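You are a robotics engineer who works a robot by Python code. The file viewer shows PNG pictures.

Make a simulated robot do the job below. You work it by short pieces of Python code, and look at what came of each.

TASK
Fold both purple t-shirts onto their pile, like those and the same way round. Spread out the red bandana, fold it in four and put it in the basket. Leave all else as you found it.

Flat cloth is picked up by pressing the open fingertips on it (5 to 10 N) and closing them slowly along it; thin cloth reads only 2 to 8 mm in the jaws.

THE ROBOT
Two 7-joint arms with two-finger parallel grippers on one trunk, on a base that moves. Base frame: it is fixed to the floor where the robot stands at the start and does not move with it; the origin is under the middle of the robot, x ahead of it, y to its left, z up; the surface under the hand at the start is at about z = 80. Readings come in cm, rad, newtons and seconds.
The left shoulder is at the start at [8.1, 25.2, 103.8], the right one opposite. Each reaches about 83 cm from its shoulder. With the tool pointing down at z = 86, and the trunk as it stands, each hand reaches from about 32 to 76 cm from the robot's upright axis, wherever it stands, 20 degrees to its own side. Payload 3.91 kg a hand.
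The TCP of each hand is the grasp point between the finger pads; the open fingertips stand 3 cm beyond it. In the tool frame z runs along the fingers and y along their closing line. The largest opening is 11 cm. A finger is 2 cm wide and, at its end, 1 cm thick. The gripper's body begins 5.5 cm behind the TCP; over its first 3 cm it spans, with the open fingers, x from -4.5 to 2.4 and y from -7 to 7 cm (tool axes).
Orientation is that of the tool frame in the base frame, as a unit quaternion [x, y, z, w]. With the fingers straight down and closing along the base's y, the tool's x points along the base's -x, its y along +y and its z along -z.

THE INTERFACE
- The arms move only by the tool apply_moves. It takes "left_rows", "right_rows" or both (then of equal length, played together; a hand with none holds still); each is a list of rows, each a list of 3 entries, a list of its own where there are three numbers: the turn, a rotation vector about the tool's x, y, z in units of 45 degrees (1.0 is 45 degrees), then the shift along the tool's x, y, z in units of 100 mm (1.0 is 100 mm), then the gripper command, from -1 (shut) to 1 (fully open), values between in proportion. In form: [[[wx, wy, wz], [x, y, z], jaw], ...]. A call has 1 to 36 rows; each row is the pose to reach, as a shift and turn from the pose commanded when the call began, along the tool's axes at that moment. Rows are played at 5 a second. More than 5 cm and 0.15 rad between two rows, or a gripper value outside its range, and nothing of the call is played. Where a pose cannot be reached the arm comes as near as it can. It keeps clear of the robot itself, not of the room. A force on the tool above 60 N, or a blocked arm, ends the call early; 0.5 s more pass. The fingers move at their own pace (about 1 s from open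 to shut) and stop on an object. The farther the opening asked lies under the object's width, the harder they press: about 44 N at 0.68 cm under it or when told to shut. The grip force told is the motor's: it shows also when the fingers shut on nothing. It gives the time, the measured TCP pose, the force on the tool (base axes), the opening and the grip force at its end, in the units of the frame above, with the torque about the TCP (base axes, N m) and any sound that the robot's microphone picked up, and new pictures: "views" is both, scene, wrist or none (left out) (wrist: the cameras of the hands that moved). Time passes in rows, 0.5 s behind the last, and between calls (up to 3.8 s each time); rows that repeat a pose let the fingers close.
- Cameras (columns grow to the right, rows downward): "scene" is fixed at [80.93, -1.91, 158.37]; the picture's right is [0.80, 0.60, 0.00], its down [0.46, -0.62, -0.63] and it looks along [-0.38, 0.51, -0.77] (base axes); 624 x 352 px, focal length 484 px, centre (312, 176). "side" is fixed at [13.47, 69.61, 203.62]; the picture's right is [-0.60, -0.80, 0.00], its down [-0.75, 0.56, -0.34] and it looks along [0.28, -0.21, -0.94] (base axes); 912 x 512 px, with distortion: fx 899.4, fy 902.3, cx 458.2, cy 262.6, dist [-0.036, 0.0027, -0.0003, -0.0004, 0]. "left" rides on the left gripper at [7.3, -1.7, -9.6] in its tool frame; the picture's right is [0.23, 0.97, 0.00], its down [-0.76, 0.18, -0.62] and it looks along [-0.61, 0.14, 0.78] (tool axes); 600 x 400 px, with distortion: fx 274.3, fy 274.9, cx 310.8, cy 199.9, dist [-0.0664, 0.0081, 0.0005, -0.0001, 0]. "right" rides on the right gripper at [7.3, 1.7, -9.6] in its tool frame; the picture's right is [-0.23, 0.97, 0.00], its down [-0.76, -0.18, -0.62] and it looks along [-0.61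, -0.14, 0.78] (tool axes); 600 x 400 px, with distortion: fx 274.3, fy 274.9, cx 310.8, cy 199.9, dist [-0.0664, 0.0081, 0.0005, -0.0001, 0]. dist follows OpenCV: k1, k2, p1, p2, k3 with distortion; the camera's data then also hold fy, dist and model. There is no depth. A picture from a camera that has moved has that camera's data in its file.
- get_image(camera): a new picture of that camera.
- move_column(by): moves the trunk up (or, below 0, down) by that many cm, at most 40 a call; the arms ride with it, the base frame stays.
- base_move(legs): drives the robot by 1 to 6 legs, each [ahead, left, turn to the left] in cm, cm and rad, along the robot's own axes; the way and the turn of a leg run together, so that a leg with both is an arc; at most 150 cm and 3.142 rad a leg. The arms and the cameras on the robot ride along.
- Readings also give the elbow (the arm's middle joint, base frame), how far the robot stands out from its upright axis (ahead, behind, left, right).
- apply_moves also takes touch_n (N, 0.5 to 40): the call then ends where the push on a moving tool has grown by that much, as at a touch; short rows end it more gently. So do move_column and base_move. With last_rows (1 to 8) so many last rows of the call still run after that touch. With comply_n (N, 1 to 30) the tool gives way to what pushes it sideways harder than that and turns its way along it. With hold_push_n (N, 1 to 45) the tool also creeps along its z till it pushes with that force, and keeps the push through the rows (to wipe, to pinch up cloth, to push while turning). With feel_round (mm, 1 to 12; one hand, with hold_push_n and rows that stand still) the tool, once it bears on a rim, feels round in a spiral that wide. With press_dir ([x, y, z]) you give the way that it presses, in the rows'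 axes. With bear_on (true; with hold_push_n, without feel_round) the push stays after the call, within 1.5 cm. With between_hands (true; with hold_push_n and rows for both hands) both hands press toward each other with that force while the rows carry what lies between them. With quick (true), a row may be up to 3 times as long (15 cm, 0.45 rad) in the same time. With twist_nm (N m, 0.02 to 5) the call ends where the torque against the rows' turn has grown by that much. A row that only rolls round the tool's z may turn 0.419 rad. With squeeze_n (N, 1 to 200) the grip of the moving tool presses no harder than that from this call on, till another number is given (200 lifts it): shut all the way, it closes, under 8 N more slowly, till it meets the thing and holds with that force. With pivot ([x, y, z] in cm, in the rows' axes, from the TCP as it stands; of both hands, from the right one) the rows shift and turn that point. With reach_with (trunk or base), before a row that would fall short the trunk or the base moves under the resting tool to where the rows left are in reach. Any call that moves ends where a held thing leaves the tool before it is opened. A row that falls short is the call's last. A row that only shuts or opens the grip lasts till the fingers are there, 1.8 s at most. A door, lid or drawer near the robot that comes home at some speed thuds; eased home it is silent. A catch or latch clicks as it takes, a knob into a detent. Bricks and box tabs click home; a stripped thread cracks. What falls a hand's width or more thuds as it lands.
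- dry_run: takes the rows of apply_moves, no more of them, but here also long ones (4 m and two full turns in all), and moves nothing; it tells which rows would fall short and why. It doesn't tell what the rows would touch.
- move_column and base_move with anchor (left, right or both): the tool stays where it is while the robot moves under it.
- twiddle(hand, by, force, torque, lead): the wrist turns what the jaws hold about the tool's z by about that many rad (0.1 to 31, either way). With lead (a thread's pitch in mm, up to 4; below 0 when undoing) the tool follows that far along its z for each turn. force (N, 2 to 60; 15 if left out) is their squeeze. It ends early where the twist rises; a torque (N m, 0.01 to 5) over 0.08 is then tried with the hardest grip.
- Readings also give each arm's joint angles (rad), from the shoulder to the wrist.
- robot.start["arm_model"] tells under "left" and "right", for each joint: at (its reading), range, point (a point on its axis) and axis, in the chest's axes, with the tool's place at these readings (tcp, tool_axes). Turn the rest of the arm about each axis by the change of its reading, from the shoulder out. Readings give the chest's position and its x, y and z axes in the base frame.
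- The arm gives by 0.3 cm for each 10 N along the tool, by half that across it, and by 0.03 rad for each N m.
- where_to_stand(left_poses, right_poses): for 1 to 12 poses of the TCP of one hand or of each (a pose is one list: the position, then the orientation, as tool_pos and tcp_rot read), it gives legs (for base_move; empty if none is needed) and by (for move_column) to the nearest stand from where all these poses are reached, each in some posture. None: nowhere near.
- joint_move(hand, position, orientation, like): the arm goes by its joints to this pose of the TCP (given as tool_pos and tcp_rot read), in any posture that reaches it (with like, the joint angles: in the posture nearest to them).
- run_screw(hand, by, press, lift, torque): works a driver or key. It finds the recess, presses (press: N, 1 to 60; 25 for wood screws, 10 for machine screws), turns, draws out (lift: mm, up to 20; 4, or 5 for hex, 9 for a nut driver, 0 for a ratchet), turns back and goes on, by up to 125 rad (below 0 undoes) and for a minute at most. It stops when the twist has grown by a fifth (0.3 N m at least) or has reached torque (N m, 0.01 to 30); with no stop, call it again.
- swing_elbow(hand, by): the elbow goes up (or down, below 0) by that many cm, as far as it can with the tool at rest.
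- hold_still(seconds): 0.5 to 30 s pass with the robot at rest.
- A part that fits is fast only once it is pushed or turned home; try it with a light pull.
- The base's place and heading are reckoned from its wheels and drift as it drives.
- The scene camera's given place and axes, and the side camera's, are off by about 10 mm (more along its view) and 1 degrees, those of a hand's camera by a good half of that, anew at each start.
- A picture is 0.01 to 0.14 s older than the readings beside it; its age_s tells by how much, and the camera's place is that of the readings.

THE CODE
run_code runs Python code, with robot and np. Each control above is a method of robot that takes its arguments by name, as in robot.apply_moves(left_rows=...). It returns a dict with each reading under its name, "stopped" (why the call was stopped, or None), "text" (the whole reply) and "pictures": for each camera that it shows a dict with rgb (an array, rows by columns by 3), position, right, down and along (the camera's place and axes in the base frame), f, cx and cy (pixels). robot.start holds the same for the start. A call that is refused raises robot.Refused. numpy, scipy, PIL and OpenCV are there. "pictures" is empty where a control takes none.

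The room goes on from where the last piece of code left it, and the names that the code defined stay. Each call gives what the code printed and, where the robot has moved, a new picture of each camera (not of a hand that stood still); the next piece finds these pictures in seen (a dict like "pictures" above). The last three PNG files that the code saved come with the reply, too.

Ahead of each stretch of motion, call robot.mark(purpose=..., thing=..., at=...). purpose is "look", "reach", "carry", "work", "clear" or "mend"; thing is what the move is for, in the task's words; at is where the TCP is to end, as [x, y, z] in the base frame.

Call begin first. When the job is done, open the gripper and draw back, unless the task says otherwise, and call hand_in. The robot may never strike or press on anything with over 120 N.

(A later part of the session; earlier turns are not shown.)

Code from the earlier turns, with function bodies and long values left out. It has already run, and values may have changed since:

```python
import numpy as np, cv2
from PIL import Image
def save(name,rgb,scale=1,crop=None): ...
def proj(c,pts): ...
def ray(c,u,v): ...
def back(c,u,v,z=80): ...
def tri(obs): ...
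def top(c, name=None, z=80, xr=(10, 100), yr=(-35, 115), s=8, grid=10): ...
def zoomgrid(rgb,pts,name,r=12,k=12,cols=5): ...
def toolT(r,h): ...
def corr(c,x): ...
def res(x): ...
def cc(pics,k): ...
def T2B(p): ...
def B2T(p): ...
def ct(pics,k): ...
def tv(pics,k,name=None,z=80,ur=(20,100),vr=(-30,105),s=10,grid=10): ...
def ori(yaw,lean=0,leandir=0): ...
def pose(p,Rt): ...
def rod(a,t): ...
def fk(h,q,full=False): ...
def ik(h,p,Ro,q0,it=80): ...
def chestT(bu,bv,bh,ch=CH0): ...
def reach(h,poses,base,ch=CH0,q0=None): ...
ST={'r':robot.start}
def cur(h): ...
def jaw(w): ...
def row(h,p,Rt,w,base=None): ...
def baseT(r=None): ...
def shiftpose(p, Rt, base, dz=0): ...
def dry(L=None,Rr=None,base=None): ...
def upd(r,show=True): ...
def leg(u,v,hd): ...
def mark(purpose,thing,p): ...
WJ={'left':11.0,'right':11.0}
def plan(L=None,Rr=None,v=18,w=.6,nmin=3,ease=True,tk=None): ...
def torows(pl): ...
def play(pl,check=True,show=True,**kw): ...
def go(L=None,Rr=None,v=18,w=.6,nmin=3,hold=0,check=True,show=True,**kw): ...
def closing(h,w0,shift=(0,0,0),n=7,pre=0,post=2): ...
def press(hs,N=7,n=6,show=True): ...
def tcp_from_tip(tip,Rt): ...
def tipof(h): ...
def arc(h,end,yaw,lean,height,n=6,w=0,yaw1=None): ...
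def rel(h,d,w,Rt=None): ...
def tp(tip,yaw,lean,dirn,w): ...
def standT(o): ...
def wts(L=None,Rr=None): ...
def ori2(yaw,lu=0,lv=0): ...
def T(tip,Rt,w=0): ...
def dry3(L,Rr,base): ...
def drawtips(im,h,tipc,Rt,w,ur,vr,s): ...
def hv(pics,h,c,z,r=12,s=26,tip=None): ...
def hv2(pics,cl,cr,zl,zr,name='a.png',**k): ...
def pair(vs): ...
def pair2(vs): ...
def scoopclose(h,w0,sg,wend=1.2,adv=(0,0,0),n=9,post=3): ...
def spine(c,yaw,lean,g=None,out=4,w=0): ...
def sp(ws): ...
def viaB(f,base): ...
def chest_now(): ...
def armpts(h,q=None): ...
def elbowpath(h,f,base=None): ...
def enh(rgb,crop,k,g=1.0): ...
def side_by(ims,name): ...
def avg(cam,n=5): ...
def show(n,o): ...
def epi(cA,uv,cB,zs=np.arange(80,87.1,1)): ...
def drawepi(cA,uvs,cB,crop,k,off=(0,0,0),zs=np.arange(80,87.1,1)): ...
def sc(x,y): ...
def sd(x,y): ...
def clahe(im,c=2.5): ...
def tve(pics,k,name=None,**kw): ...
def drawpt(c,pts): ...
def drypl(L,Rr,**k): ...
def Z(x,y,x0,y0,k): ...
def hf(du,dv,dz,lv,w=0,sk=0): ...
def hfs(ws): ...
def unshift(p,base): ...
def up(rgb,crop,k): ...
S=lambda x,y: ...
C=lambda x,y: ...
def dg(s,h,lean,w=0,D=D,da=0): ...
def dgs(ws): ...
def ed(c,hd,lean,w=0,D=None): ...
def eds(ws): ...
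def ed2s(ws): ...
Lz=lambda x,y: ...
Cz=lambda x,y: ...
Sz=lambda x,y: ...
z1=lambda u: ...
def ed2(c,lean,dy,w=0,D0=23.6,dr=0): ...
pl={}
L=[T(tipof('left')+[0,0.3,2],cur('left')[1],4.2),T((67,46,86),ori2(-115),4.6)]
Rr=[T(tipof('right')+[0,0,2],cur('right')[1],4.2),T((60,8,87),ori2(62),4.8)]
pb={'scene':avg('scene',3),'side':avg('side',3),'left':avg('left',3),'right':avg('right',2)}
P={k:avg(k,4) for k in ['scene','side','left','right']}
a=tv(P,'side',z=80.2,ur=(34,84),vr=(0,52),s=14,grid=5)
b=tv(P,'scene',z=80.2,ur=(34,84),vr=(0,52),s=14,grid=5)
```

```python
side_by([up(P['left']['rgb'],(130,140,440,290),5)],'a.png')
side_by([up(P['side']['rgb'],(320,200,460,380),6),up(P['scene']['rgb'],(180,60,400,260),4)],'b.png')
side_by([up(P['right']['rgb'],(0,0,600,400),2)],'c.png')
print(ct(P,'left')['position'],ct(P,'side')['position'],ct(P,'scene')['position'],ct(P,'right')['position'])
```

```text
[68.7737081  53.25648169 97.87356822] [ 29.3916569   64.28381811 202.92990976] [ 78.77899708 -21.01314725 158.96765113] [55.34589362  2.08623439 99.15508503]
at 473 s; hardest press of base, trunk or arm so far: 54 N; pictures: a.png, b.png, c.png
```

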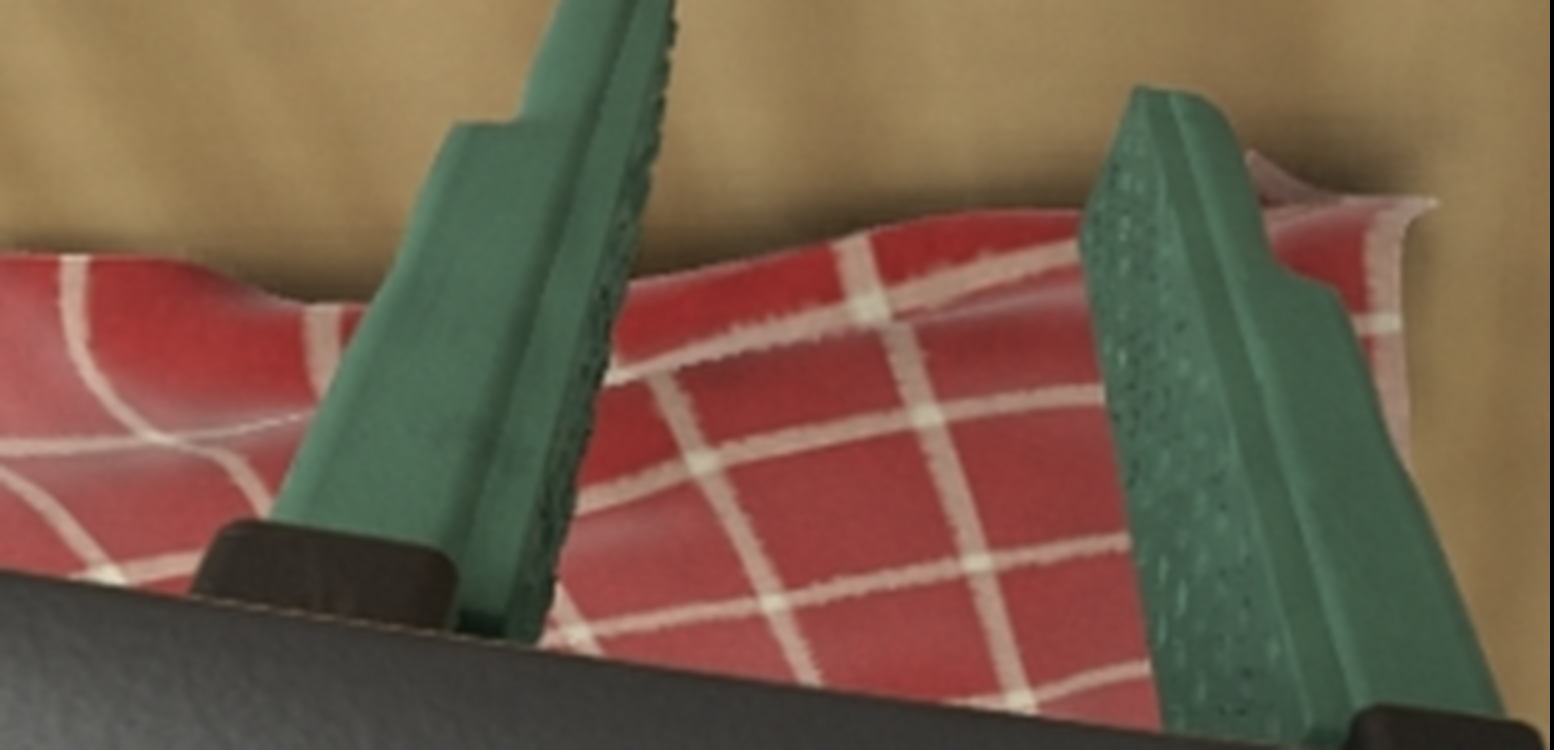

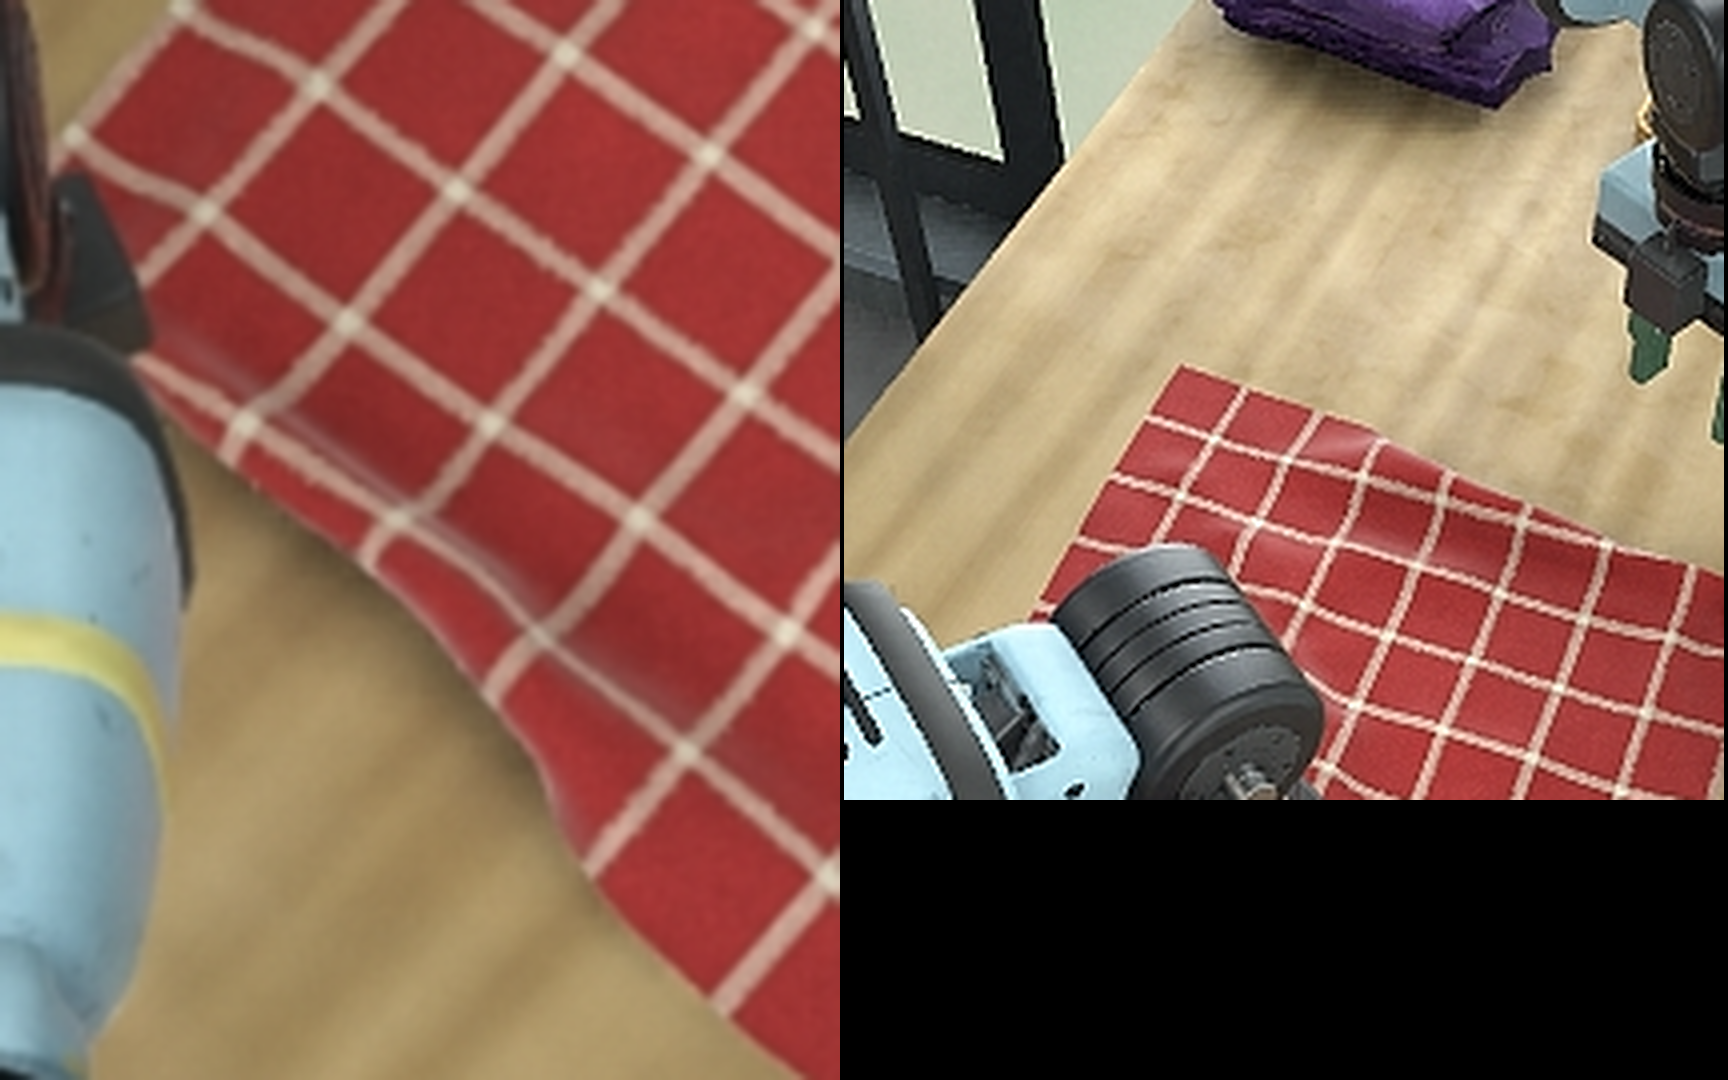

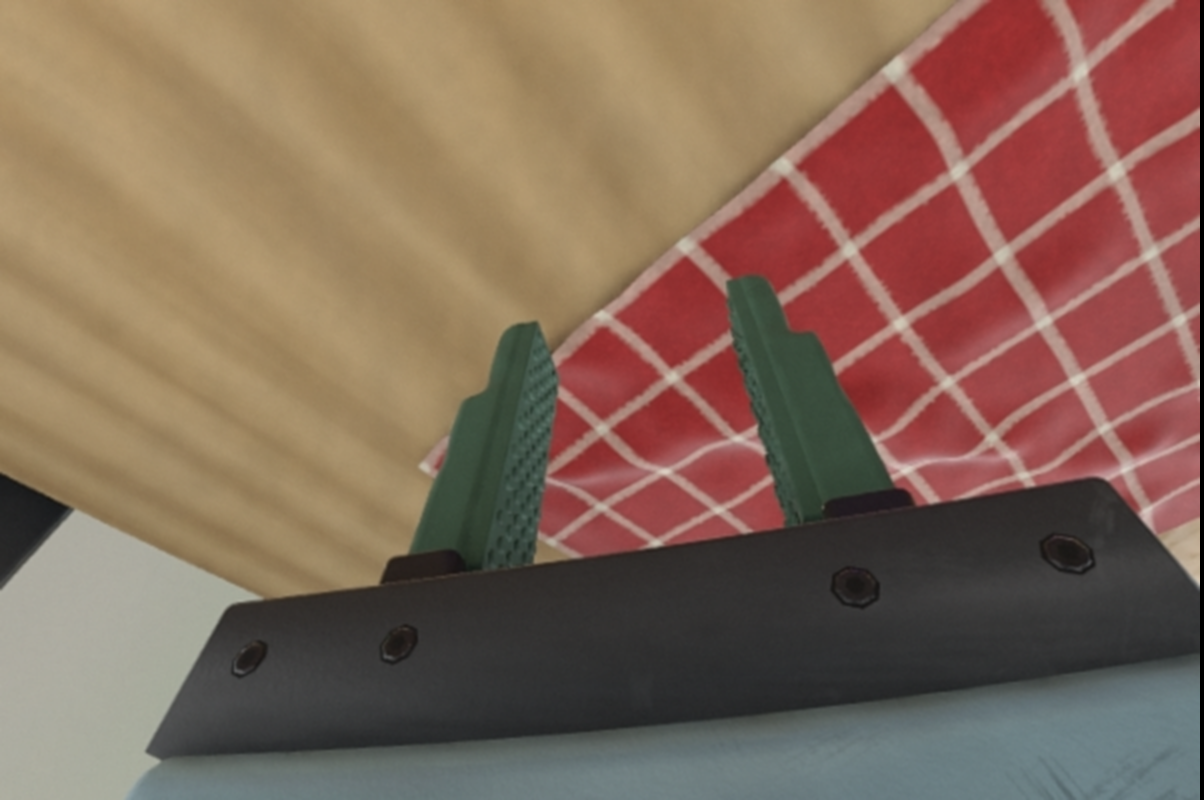

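```python
def nf(c,lv=0,yaw=2.6,g=30.4,w=0,luF=-6,luN=3):
    c=np.array(c,float);d=np.array([np.cos(np.radians(yaw)),np.sin(np.radians(yaw)),0])
    return T(c+d*g/2+[0,0,-.25],ori2(yaw-180,luF,lv),w),T(c-d*g/2+[0,0,.25],ori2(yaw,luN,lv),w)
def nfs(ws):
    a=[nf(*w) if not isinstance(w,dict) else nf(**w) for w in ws];return [x[0] for x in a],[x[1] for x in a]
def variant(vtop,sg,lean):
    return [((57.4,26.9,83),0),((57.4,26.9,79.8),0),((57.4,26.9+(vtop-26.9)*.2,91),0),((57.4,vtop,98.5),0),((57.4,vtop+sg*8,89),sg*lean*.6),((57.4,vtop+sg*17,81),sg*lean),((57.4,vtop+sg*20,85),sg*lean)]
b0=baseT()
for base in [None,(8,30,-5),(9,33,-10),(9,38,-15),(10,42,-20),(9,36,-8)]:
    for vtop,sg in [(26.9,1),(38,-1),(26.9,-1),(20,1)]:
        L,Rr=nfs(variant(vtop,sg,22))
        t=dry3(L,Rr,base);print(base,vtop,sg,t[:330].replace('\n',' '))
```

```text
None 26.9 1 right hand would fall short: row 6, 7 (row 6: the arm would meet the robot's body; short by 6.3 cm and 0.07 rad; no clear posture reaches the last pose from here; it does with the base 0.0 cm ahead and 10.0 to the left; it does with the tool turned by [0.506, 0.14, -0.035] rad about the base axes; with reach_with the robot looks
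None 38 -1 left hand would fall short: row 5, 6, 7 (row 5: the arm would meet the robot's body; short by 0.4 cm and 0.0 rad; no clear posture reaches the last pose from here; it does with the base 20.0 cm ahead and 0.0 to the left; with reach_with the robot looks for a place from which the rows are in reach)
None 26.9 -1 left hand would fall short: row 5, 6, 7 (row 5: the arm would meet the robot's body; short by 12.4 cm and 0.227 rad; no clear posture reaches the last pose from here; it does with the base 14.1 cm ahead and -14.1 to the left and the trunk moved by -15.0; with reach_with the robot looks for a place from which the rows are in reac
None 20 1 left hand would fall short: row 4, 5 (row 4: the arm would meet the robot's body; short by 9.0 cm and 0.0 rad; another posture of the arm reaches the last pose; with reach_with the robot looks for a place from which the rows are in reach) right hand would fall short: row 7 (row 7: the arm would meet the robot's body; short by 3.
(8, 30, -5) 26.9 1 right hand would fall short: row 6, 7 (row 6: the arm would meet the robot's body; short by 7.3 cm and 0.087 rad; no clear posture reaches the last pose from here; it does with the base 0.0 cm ahead and 10.0 to the left; with reach_with the robot looks for a place from which the rows are in reach)
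(8, 30, -5) 38 -1 left hand would fall short: row 6, 7 (row 6: the arm would meet the robot's body; short by 7.5 cm and 0.087 rad; no clear posture reaches the last pose from here; it does with the base 7.1 cm ahead and -7.1 to the left and the trunk moved by -15.0; with reach_with the robot looks for a place from which the rows are in reach)
(8, 30, -5) 26.9 -1 left hand would fall short: row 5, 6, 7 (row 5: the arm would meet the robot's body; short by 6.2 cm and 0.122 rad; no clear posture reaches the last pose from here; it does with the base 14.1 cm ahead and -14.1 to the left; with reach_with the robot looks for a place from which the rows are in reach)
(8, 30, -5) 20 1 left hand would fall short: row 4 (row 4: the arm would meet the robot's body; short by 1.2 cm and 0.0 rad; another posture of the arm reaches the last pose; with reach_with the robot looks for a place from which the rows are in reach) right hand would fall short: row 7 (row 7: the arm would meet the robot's body; short by 3.7 c
(9, 33, -10) 26.9 1 right hand would fall short: row 6, 7 (row 6: the arm would meet the robot's body; short by 7.3 cm and 0.087 rad; no clear posture reaches the last pose from here; it does with the base 0.0 cm ahead and 10.0 to the left; with reach_with the robot looks for a place from which the rows are in reach)
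(9, 33, -10) 38 -1 left hand would fall short: row 6, 7 (row 6: the arm would meet the robot's body; short by 5.3 cm and 0.07 rad; no clear posture reaches the last pose from here; it does with the base 7.1 cm ahead and -7.1 to the left; it does with the tool turned by [-0.192, -0.454, -0.175] rad about the base axes; with reach_with the robot loo
(9, 33, -10) 26.9 -1 left hand would fall short: row 5, 6, 7 (row 5: the arm would meet the robot's body; short by 3.8 cm and 0.07 rad; no clear posture reaches the last pose from here; it does with the base 14.1 cm ahead and -14.1 to the left; with reach_with the robot looks for a place from which the rows are in reach)
(9, 33, -10) 20 1 right hand would fall short: row 7 (row 7: the arm would meet the robot's body; short by 3.8 cm and 0.0 rad; no clear posture reaches the last pose from here; it does with the base 7.1 cm ahead and 7.1 to the left; it does with the tool turned by [0.087, 0.227, -0.087] rad about the base axes; with reach_with the robot looks for
(9, 38, -15) 26.9 1 right hand would fall short: row 6, 7 (row 6: the arm would meet the robot's body; short by 4.2 cm and 0.052 rad; no clear posture reaches the last pose from here; it does with the base 0.0 cm ahead and 10.0 to the left; it does with the tool turned by [0.454, 0.262, -0.035] rad about the base axes; with reach_with the robot loo
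(9, 38, -15) 38 -1 left hand would fall short: row 6, 7 (row 6: the arm would meet the robot's body; short by 6.4 cm and 0.087 rad; no clear posture reaches the last pose from here; it does with the base 7.1 cm ahead and -7.1 to the left and the trunk moved by -15.0; with reach_with the robot looks for a place from which the rows are in reach)
(9, 38, -15) 26.9 -1 left hand would fall short: row 5, 6, 7 (row 5: the arm would meet the robot's body; short by 4.9 cm and 0.105 rad; no clear posture reaches the last pose from here; it does with the base 14.1 cm ahead and -14.1 to the left; with reach_with the robot looks for a place from which the rows are in reach)
(9, 38, -15) 20 1 right hand would fall short: row 7 (row 7: the arm would meet the robot's body; short by 1.1 cm and 0.0 rad; the last pose is in reach with the trunk moved by 5.0 cm; with reach_with the robot looks for a place from which the rows are in reach)
(10, 42, -20) 26.9 1 right hand would fall short: row 6, 7 (row 6: the arm would meet the robot's body; short by 3.1 cm and 0.035 rad; no clear posture reaches the last pose from here; it does with the base 0.0 cm ahead and 10.0 to the left; it does with the tool turned by [0.436, 0.297, -0.035] rad about the base axes; with reach_with the robot loo
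(10, 42, -20) 38 -1 left hand would fall short: row 6, 7 (row 6: the arm is stretched; short by 5.8 cm and 0.07 rad; no clear posture reaches the last pose from here; it does with the base 7.1 cm ahead and -7.1 to the left and the trunk moved by -15.0; with reach_with the robot looks for a place from which the rows are in reach)
(10, 42, -20) 26.9 -1 left hand would fall short: row 5, 6, 7 (row 5: the arm is stretched; short by 4.2 cm and 0.07 rad; no clear posture reaches the last pose from here; it does with the base 14.1 cm ahead and -14.1 to the left and the trunk moved by -15.0; with reach_with the robot looks for a place from which the rows are in reach)
(10, 42, -20) 20 1 every row is in reach
(9, 36, -8) 26.9 1 right hand would fall short: row 6, 7 (row 6: the arm would meet the robot's body; short by 2.1 cm and 0.017 rad; no clear posture reaches the last pose from here; it does with the base 7.1 cm ahead and 7.1 to the left; it does with the tool turned by [0.192, 0.454, -0.157] rad about the base axes; with reach_with the robot look
(9, 36, -8) 38 -1 left hand would fall short: row 6, 7 (row 6: the arm would meet the robot's body; short by 9.7 cm and 0.122 rad; no clear posture reaches the last pose from here; it does with the base 20.0 cm ahead and 0.0 to the left; with reach_with the robot looks for a place from which the rows are in reach)
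(9, 36, -8) 26.9 -1 left hand would fall short: row 5, 6, 7 (row 5: the arm would meet the robot's body; short by 8.6 cm and 0.157 rad; no clear posture reaches the last pose from here; it does with the base 21.2 cm ahead and -21.2 to the left; with reach_with the robot looks for a place from which the rows are in reach)
(9, 36, -8) 20 1 left hand would fall short: row 4 (row 4: the arm would meet the robot's body; short by 4.4 cm and 0.0 rad; another posture of the arm reaches the last pose; with reach_with the robot looks for a place from which the rows are in reach)
at 473 s; hardest press of base, trunk or arm so far: 54 N; pictures: scene, side
```

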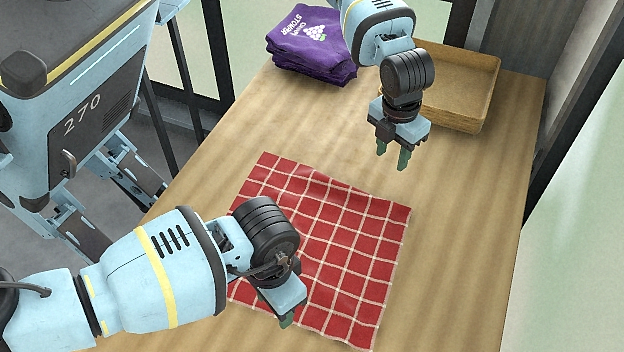

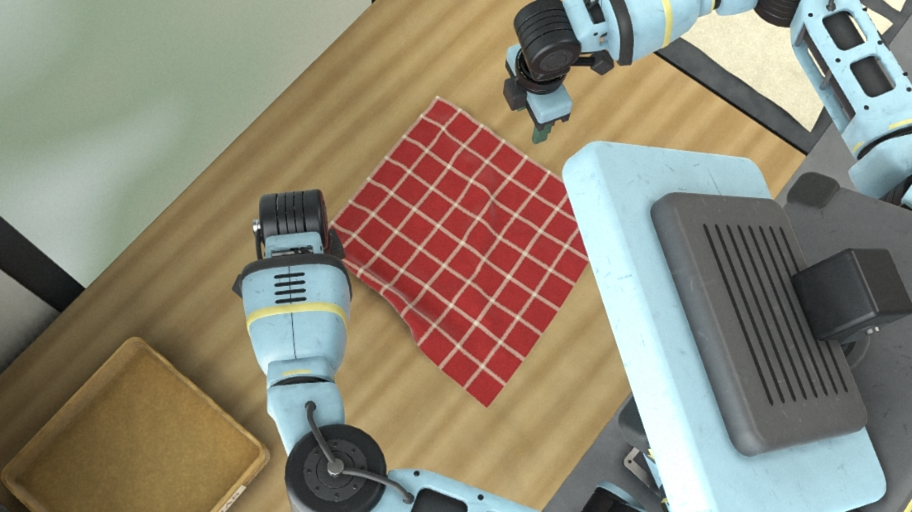

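```python
def nf(c,lvF=0,lvN=0,yaw=2.6,luF=-6,luN=3,g=30.4,w=0):
    c=np.array(c,float);d=np.array([np.cos(np.radians(yaw)),np.sin(np.radians(yaw)),0])
    return T(c+d*g/2+[0,0,-.25],ori2(yaw-180,luF,lvF),w),T(c-d*g/2+[0,0,.25],ori2(yaw,luN,lvN),w)
def var2(vtop,uend,yend,lF,lN,luN):
    e=np.array([uend,vtop+16,81.3]);t=np.array([57.4+(uend-57.4)*1.0,vtop,98.5])
    return [((57.4,26.9,83),),((57.4,26.9,79.8),),((57.4,26.9+(vtop-26.9)*.2,91),),(t,0,0,yend,-6,luN),((t+e)/2,lF*.6,lN*.6,yend,-6,luN),(e,lF,lN,yend,-6,luN),(e+[0,3,4],lF,lN,yend,-6,luN)]
for base in [None,(6,32,0),(7,36,-6)]:
  for vtop,uend,yend,lF,lN,luN in [(26.9,57.4,2.6,20,0,3),(26.9,59.5,2.6,20,10,3),(26.9,59.5,2.6,20,15,8),(24,59.5,8,20,15,8),(24,59.5,12,20,15,3),(26.9,60,12,20,15,3)]:
    L,Rr=nfs(var2(vtop,uend,yend,lF,lN,luN))
    t=dry3(L,Rr,base);print(base,(vtop,uend,yend,lF,lN,luN),t[:130].replace('\n',' '))
```

```text
None (26.9, 57.4, 2.6, 20, 0, 3) every row is in reach
None (26.9, 59.5, 2.6, 20, 10, 3) left hand would fall short: row 4 (row 4: the arm would meet the robot's body; short by 5.1 cm and 0.0 rad; another posture of the
None (26.9, 59.5, 2.6, 20, 15, 8) left hand would fall short: row 4 (row 4: the arm would meet the robot's body; short by 5.1 cm and 0.0 rad; another posture of the
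None (24, 59.5, 8, 20, 15, 8) left hand would fall short: row 4 (row 4: the arm would meet the robot's body; short by 6.2 cm and 0.087 rad; another posture of t
None (24, 59.5, 12, 20, 15, 3) left hand would fall short: row 4 (row 4: the arm would meet the robot's body; short by 5.7 cm and 0.122 rad; another posture of t
None (26.9, 60, 12, 20, 15, 3) left hand would fall short: row 4 (row 4: the arm is stretched; short by 3.1 cm and 0.07 rad; another posture of the arm reaches t
(6, 32, 0) (26.9, 57.4, 2.6, 20, 0, 3) left hand would fall short: row 1, 2, 3, 4 (row 1: the arm is stretched; short by 2.8 cm and 0.122 rad; another posture of the arm
(6, 32, 0) (26.9, 59.5, 2.6, 20, 10, 3) left hand would fall short: row 1, 2, 3, 4, 5 (row 1: the arm is stretched; short by 2.8 cm and 0.122 rad; another posture of the 
(6, 32, 0) (26.9, 59.5, 2.6, 20, 15, 8) left hand would fall short: row 1, 2, 3, 4, 5 (row 1: the arm is stretched; short by 2.8 cm and 0.122 rad; another posture of the 
(6, 32, 0) (24, 59.5, 8, 20, 15, 8) left hand would fall short: row 1, 2, 3, 4, 5 (row 1: the arm is stretched; short by 2.8 cm and 0.122 rad; another posture of the 
(6, 32, 0) (24, 59.5, 12, 20, 15, 3) left hand would fall short: row 1, 2, 3, 4, 5 (row 1: the arm is stretched; short by 2.8 cm and 0.122 rad; another posture of the 
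(6, 32, 0) (26.9, 60, 12, 20, 15, 3) left hand would fall short: row 1, 2, 3, 4, 5 (row 1: the arm is stretched; short by 2.8 cm and 0.122 rad; another posture of the 
(7, 36, -6) (26.9, 57.4, 2.6, 20, 0, 3) left hand would fall short: row 2, 4 (row 2: the arm would meet the robot's body; short by 2.1 cm and 0.0 rad; another posture of 
(7, 36, -6) (26.9, 59.5, 2.6, 20, 10, 3) left hand would fall short: row 2, 4 (row 2: the arm would meet the robot's body; short by 2.1 cm and 0.0 rad; another posture of 
(7, 36, -6) (26.9, 59.5, 2.6, 20, 15, 8) left hand would fall short: row 2, 4 (row 2: the arm would meet the robot's body; short by 2.1 cm and 0.0 rad; another posture of 
(7, 36, -6) (24, 59.5, 8, 20, 15, 8) left hand would fall short: row 2, 4 (row 2: the arm would meet the robot's body; short by 2.1 cm and 0.0 rad; another posture of 
(7, 36, -6) (24, 59.5, 12, 20, 15, 3) left hand would fall short: row 2, 4 (row 2: the arm would meet the robot's body; short by 2.1 cm and 0.0 rad; another posture of 
(7, 36, -6) (26.9, 60, 12, 20, 15, 3) left hand would fall short: row 2, 4 (row 2: the arm would meet the robot's body; short by 2.1 cm and 0.0 rad; another posture of
at 473 s; hardest press of base, trunk or arm so far: 54 N; pictures: scene, side
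```

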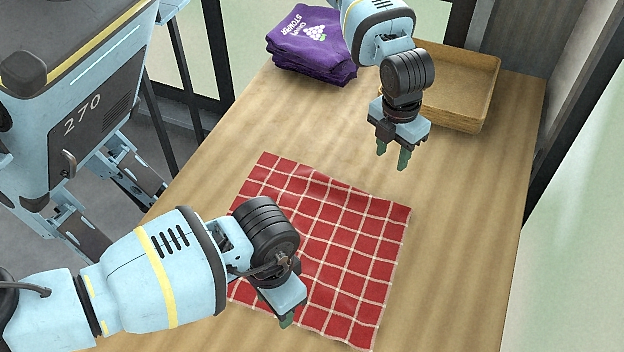

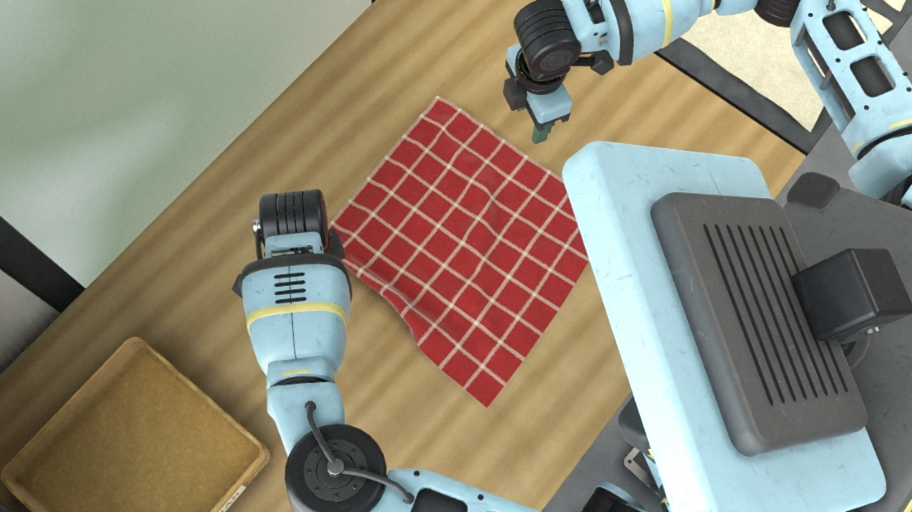

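```python
for luF in (-6,-10,-13):
  for vt,lN in [(28.5,8),(28.5,12),(30,5)]:
    ws=[((57.4,26.9,83),0,0,2.6,-7),((57.4,26.9,79.8),0,0,2.6,-7),((57.4,27.2,91),0,0,2.6,luF),((57.8,vt,98.7),0,0,2.6,luF),((58.5,vt+8,90),12,lN*.6,2.6,luF),((59,vt+16,81.3),20,lN,2.6,luF,6),((59,vt+19,85),20,lN,2.6,luF,6)]
    L,Rr=nfs(ws);print(luF,vt,lN,dry3(L,Rr,None)[:110])
a,b=nf((57.4,26.9,83.6),0,0,2.6,-7,3,w=4.7)
mL=T((70.5,36,86),ori2(-150,-4,0),4.7);mR=T((49,18,86.5),ori2(28,2,0),4.7)
mark('reach','red bandana',a[0])
r=go(L=[mL,a],Rr=[mR,b],v=18,w=.7,views='both')
P=r['pictures']
hv2(P,(73,27.6),(42,26.2),80.1,80.1,'a.png',r=9,s=36)
```

```text
-6 28.5 8 right hand would fall short: row 6, 7 (row 6: the arm would meet the robot's body; short by 4.0 cm and 0.017 r
-6 28.5 12 right hand would fall short: row 6, 7 (row 6: the arm would meet the robot's body; short by 4.0 cm and 0.035 r
-6 30 5 right hand would fall short: row 6, 7 (row 6: the arm would meet the robot's body; short by 3.0 cm and 0.017 r
-10 28.5 8 right hand would fall short: row 6, 7 (row 6: the arm would meet the robot's body; short by 4.0 cm and 0.017 r
-10 28.5 12 right hand would fall short: row 6, 7 (row 6: the arm would meet the robot's body; short by 4.0 cm and 0.035 r
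-10 30 5 right hand would fall short: row 6, 7 (row 6: the arm would meet the robot's body; short by 3.0 cm and 0.017 r
-13 28.5 8 right hand would fall short: row 6, 7 (row 6: the arm would meet the robot's body; short by 4.0 cm and 0.017 r
-13 28.5 12 right hand would fall short: row 6, 7 (row 6: the arm would meet the robot's body; short by 4.0 cm and 0.035 r
-13 30 5 right hand would fall short: row 6, 7 (row 6: the arm would meet the robot's body; short by 3.0 cm and 0.017 r
t=476.6 stopped=None base=[5.5, 27.2, -0.1]
 left: [72.21, 27.56, 86.25] w=4.75 gf=0.0 F=[0.5, -0.3, 0.3] q=[1.97, -0.18, -1.76, 0.48, 1.62, -1.32, -2.43]
 right: [42.51, 26.23, 86.83] w=4.75 gf=0.1 F=[0.3, -0.1, -0.4] q=[2.05, 0.26, -1.78, 1.97, 1.54, -1.37, 1.65]
  > left joints allow a turn about the tool's z of: [0.524, -5.411]
  > right joints allow a turn about the tool's z of: [1.396, -4.538]
  > hardest press of base, trunk or arm so far: 54 N
  > stops so far: 1
at 477 s; hardest press of base, trunk or arm so far: 54 N; pictures: scene, right, left, side, a.png
```

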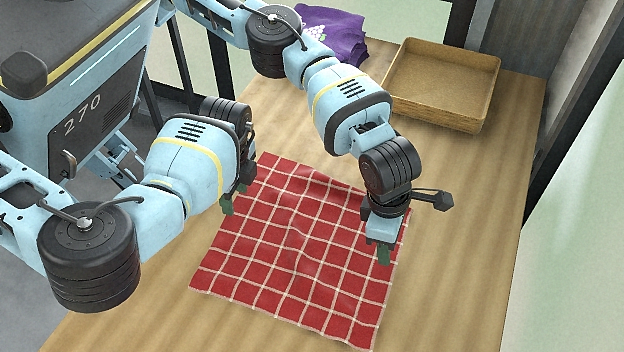

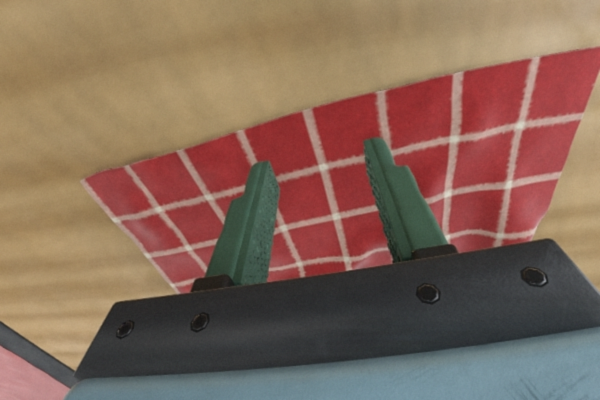

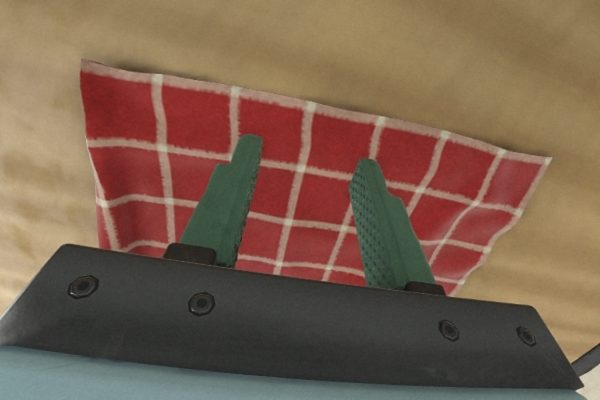

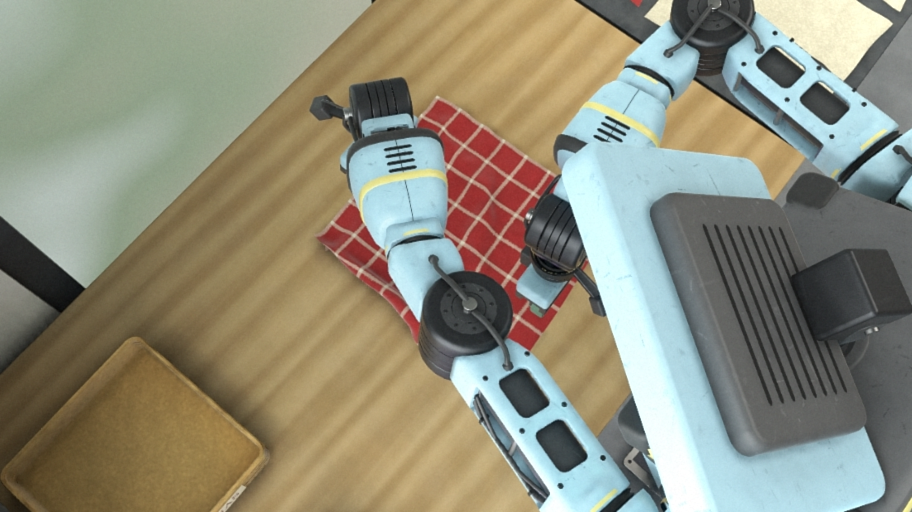

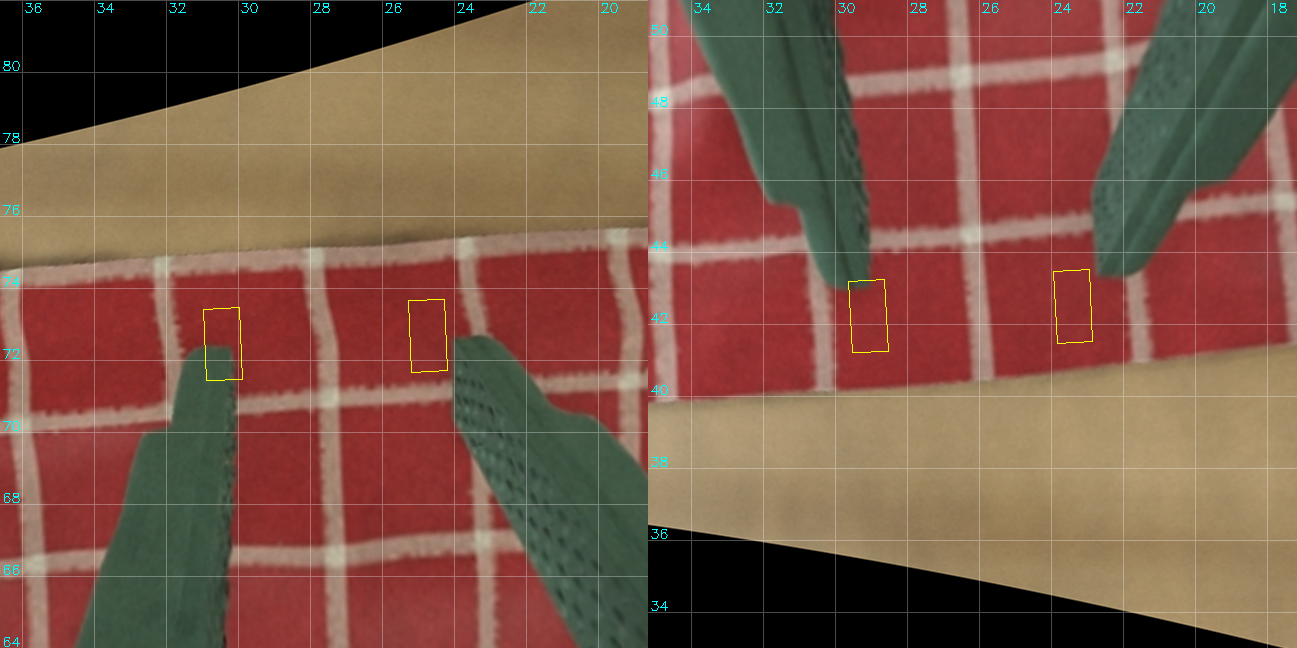

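```python
for vt,ue,ye,lN,luN in [(26.7,57.6,3,0,3),(26.7,57.6,3,5,0),(26,57.6,3,8,-3),(25,57.6,6,8,0),(25,57.6,8,10,-3),(24,57.6,8,12,0),(26.7,57.6,12,10,0)]:
    ws=[((57.6,26.6,79.8),0,0,3,-7),((57.6,26.6,91),0,0,3,-10),((57.4,vt,98.7),0,0,3+(ye-3)*.3,-13),((57.5,vt+8,90),12,lN*.6,3+(ye-3)*.7,-10,luN),((ue,vt+15.5,81.3),20,lN,ye,-7,luN),((ue,vt+17.5,85),20,lN,ye,-7,luN)]
    L,Rr=nfs(ws);print((vt,ue,ye,lN,luN),dry3(L,Rr,None)[:120])
```

```text
(26.7, 57.6, 3, 0, 3) every row is in reach
(26.7, 57.6, 3, 5, 0) every row is in reach
(26, 57.6, 3, 8, -3) right hand would fall short: row 6 (row 6: the arm would meet the robot's body; short by 1.1 cm and 0.0 rad; no clear po
(25, 57.6, 6, 8, 0) every row is in reach
(25, 57.6, 8, 10, -3) every row is in reach
(24, 57.6, 8, 12, 0) every row is in reach
(26.7, 57.6, 12, 10, 0) every row is in reach
at 477 s; hardest press of base, trunk or arm so far: 54 N; pictures: scene, side
```

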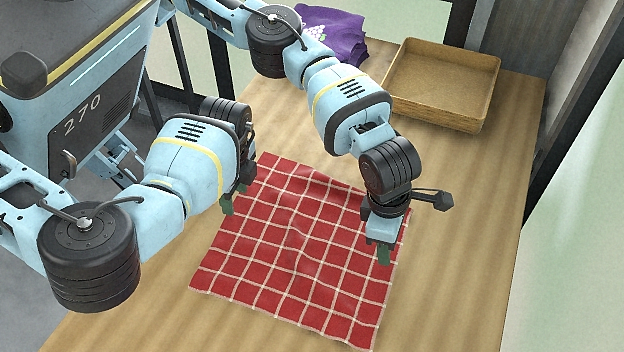

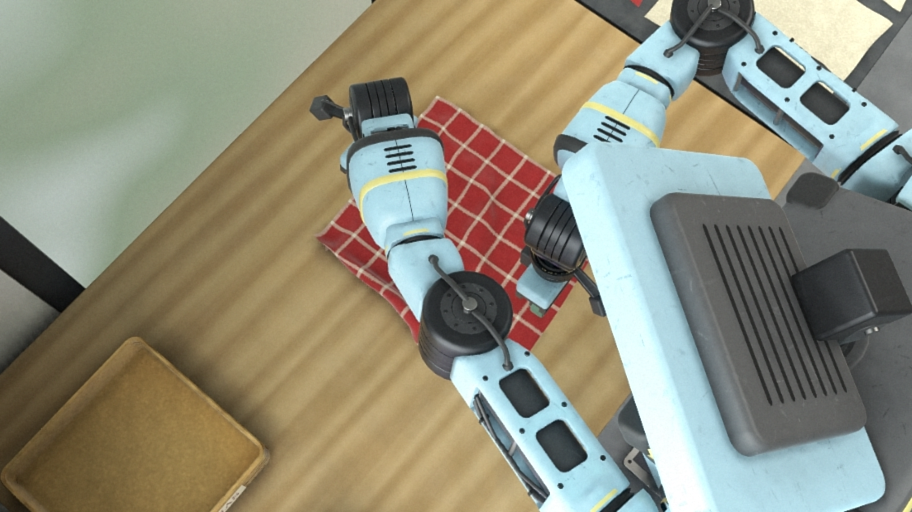

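```python
a=T((72.8,27.5,80.25),ori2(-177,-7,0),4.7);b=T((42.5,25.9,80.65),ori2(3,2,0),4.7)
mark('reach','red bandana',a[0])
r=go(L=[a],Rr=[b],v=8,show=False)
r=press(['left','right'],7,6)
r=play({h:closing(h,4.7,(0,0,0),n=10,post=3) for h in('left','right')},check=False,hold_push_n=7,views='wrist')
print(tipof('left'),tipof('right'))
```

```text
t=479.2 stopped=None base=[5.5, 27.2, -0.1]
 left: [72.43, 27.57, 82.48] w=4.49 gf=0.6 F=[-0.4, 0.1, 6.7] q=[1.87, -0.3, -1.74, 0.2, 1.59, -1.27, -2.56]
 right: [42.54, 25.91, 83.11] w=4.75 gf=0.1 F=[0.3, -1.6, 7.4] q=[1.98, 0.26, -1.83, 1.95, 1.44, -1.34, 1.66]
  > left hand out of reach, approached as far as the arm can: row 4 (row 4: the arm is stretched; short by 0.0 cm and 0.0 rad)
  > left joints allow a turn about the tool's z of: [0.0, -0.175]
  > right joints allow a turn about the tool's z of: [1.396, -4.538]
  > hardest press of base, trunk or arm so far: 54 N
  > stops so far: 1
t=484.0 stopped=None base=[5.5, 27.2, -0.1]
 left: [72.43, 27.53, 82.48] w=0.2 gf=44.2 F=[0.6, -1.1, 7.8] q=[1.88, -0.26, -1.74, 0.29, 1.58, -1.26, -2.52]
 right: [42.52, 25.96, 83.11] w=0.2 gf=43.4 F=[0.1, -0.8, 5.5] q=[1.98, 0.26, -1.83, 1.95, 1.44, -1.34, 1.66]
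  > left joints allow a turn about the tool's z of: [0.524, 0.0]
  > right joints allow a turn about the tool's z of: [1.396, -4.538]
  > hardest press of base, trunk or arm so far: 54 N
  > stops so far: 1
[72.82103075 27.52207178 79.50552157] [42.42040794 25.94978269 80.11159094]
at 484 s; hardest press of base, trunk or arm so far: 54 N; pictures: scene, right, left, side
```

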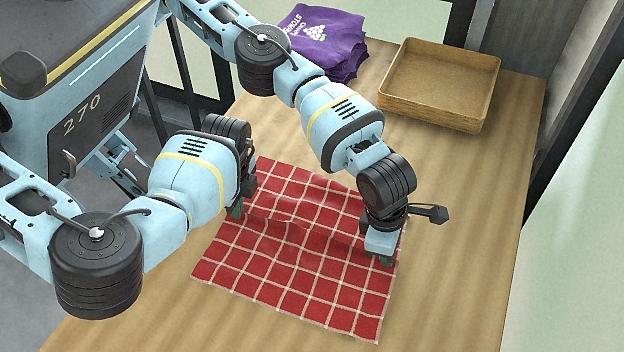

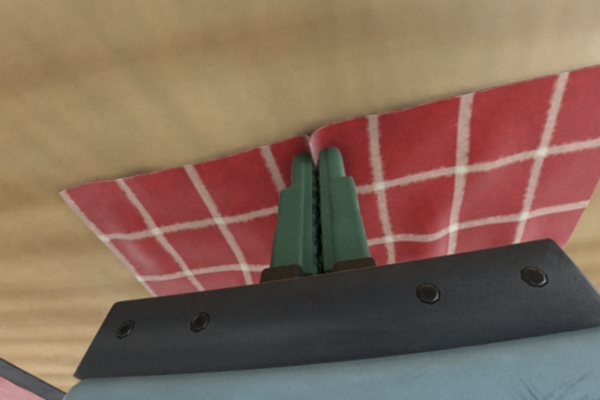

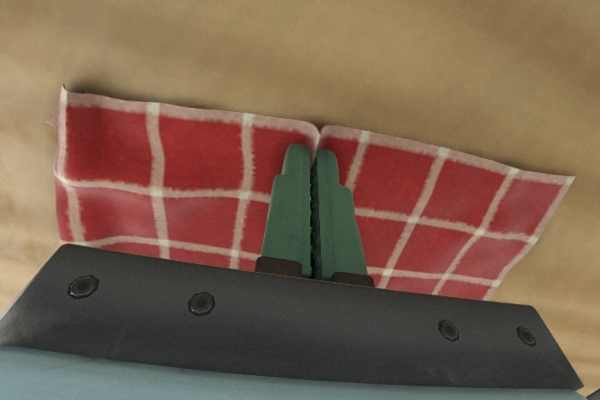

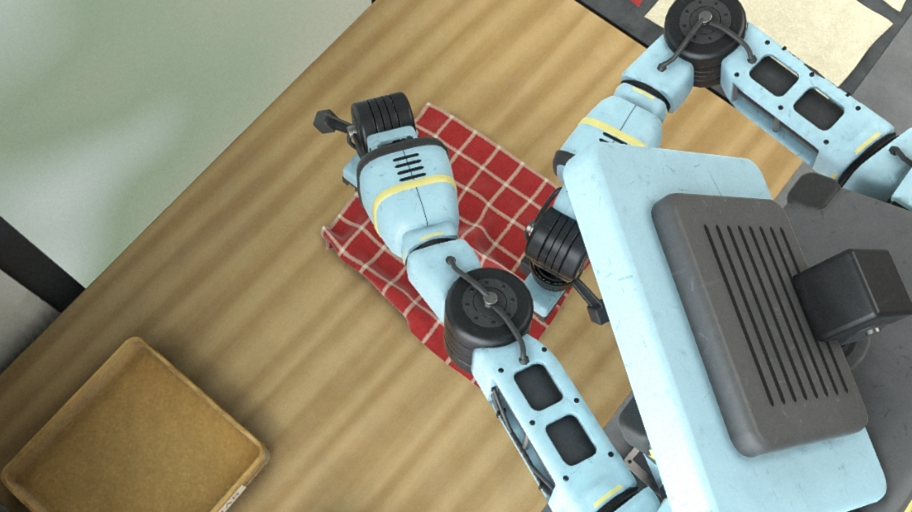

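```python
ws=[((57.55,26.7,83),0,0,3,-8.5,2.5,30.4),((57.4,26.5,91),0,0,3.3,-11,3,30.3),((57.2,25.8,98.5),0,0,4,-13,3,30.3)]
L,Rr=nfs(ws)
mark('work','red bandana',L[-1][0])
r=go(L=L,Rr=Rr,v=12,hold=2,views='both')
P=r['pictures'];print(P.keys())
```

```text
t=486.6 stopped=None base=[5.5, 27.2, -0.1]
 left: [71.75, 26.81, 100.83] w=0.2 gf=44.0 F=[0.2, -0.4, 0.1] q=[2.22, -0.06, -1.68, 0.76, 1.6, -1.46, -2.24]
 right: [42.28, 24.65, 101.47] w=0.2 gf=44.0 F=[0.2, -0.1, -0.6] q=[2.26, 0.34, -1.53, 2.0, 1.84, -1.58, 1.61]
  > left joints allow a turn about the tool's z of: [0.698, -5.236]
  > right joints allow a turn about the tool's z of: [1.745, -4.538]
  > hardest press of base, trunk or arm so far: 54 N
  > stops so far: 1
dict_keys(['scene', 'right', 'left'])
at 487 s; hardest press of base, trunk or arm so far: 54 N; pictures: scene, right, left, side
```

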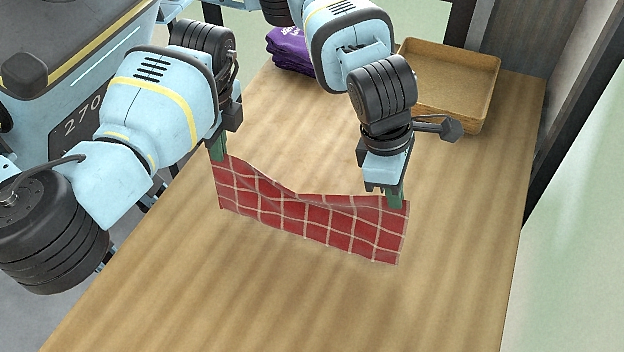

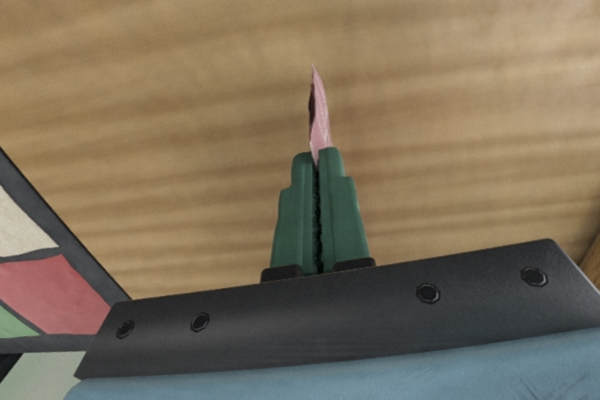

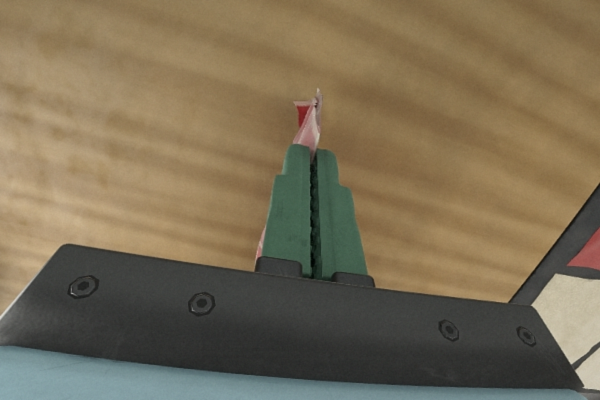

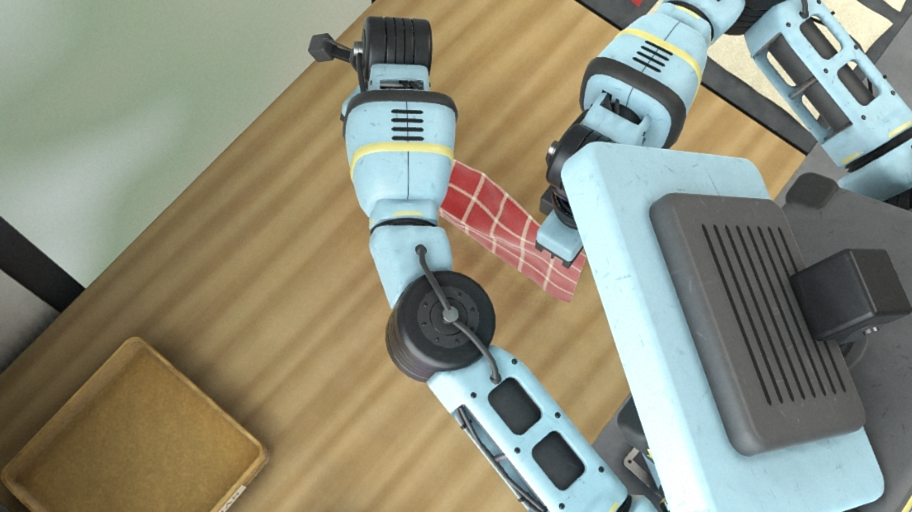

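```python
P={k:avg(k,4) for k in ['scene','side','left','right']}
side_by([up(P['scene']['rgb'],(195,130,425,280),6)],'a.png')
side_by([up(P['side']['rgb'],(420,140,610,320),5)],'b.png')
side_by([up(P['left']['rgb'],(240,60,380,280),4),up(P['right']['rgb'],(240,40,380,260),4)],'c.png')
```

```text
at 487 s; hardest press of base, trunk or arm so far: 54 N; pictures: a.png, b.png, c.png
```

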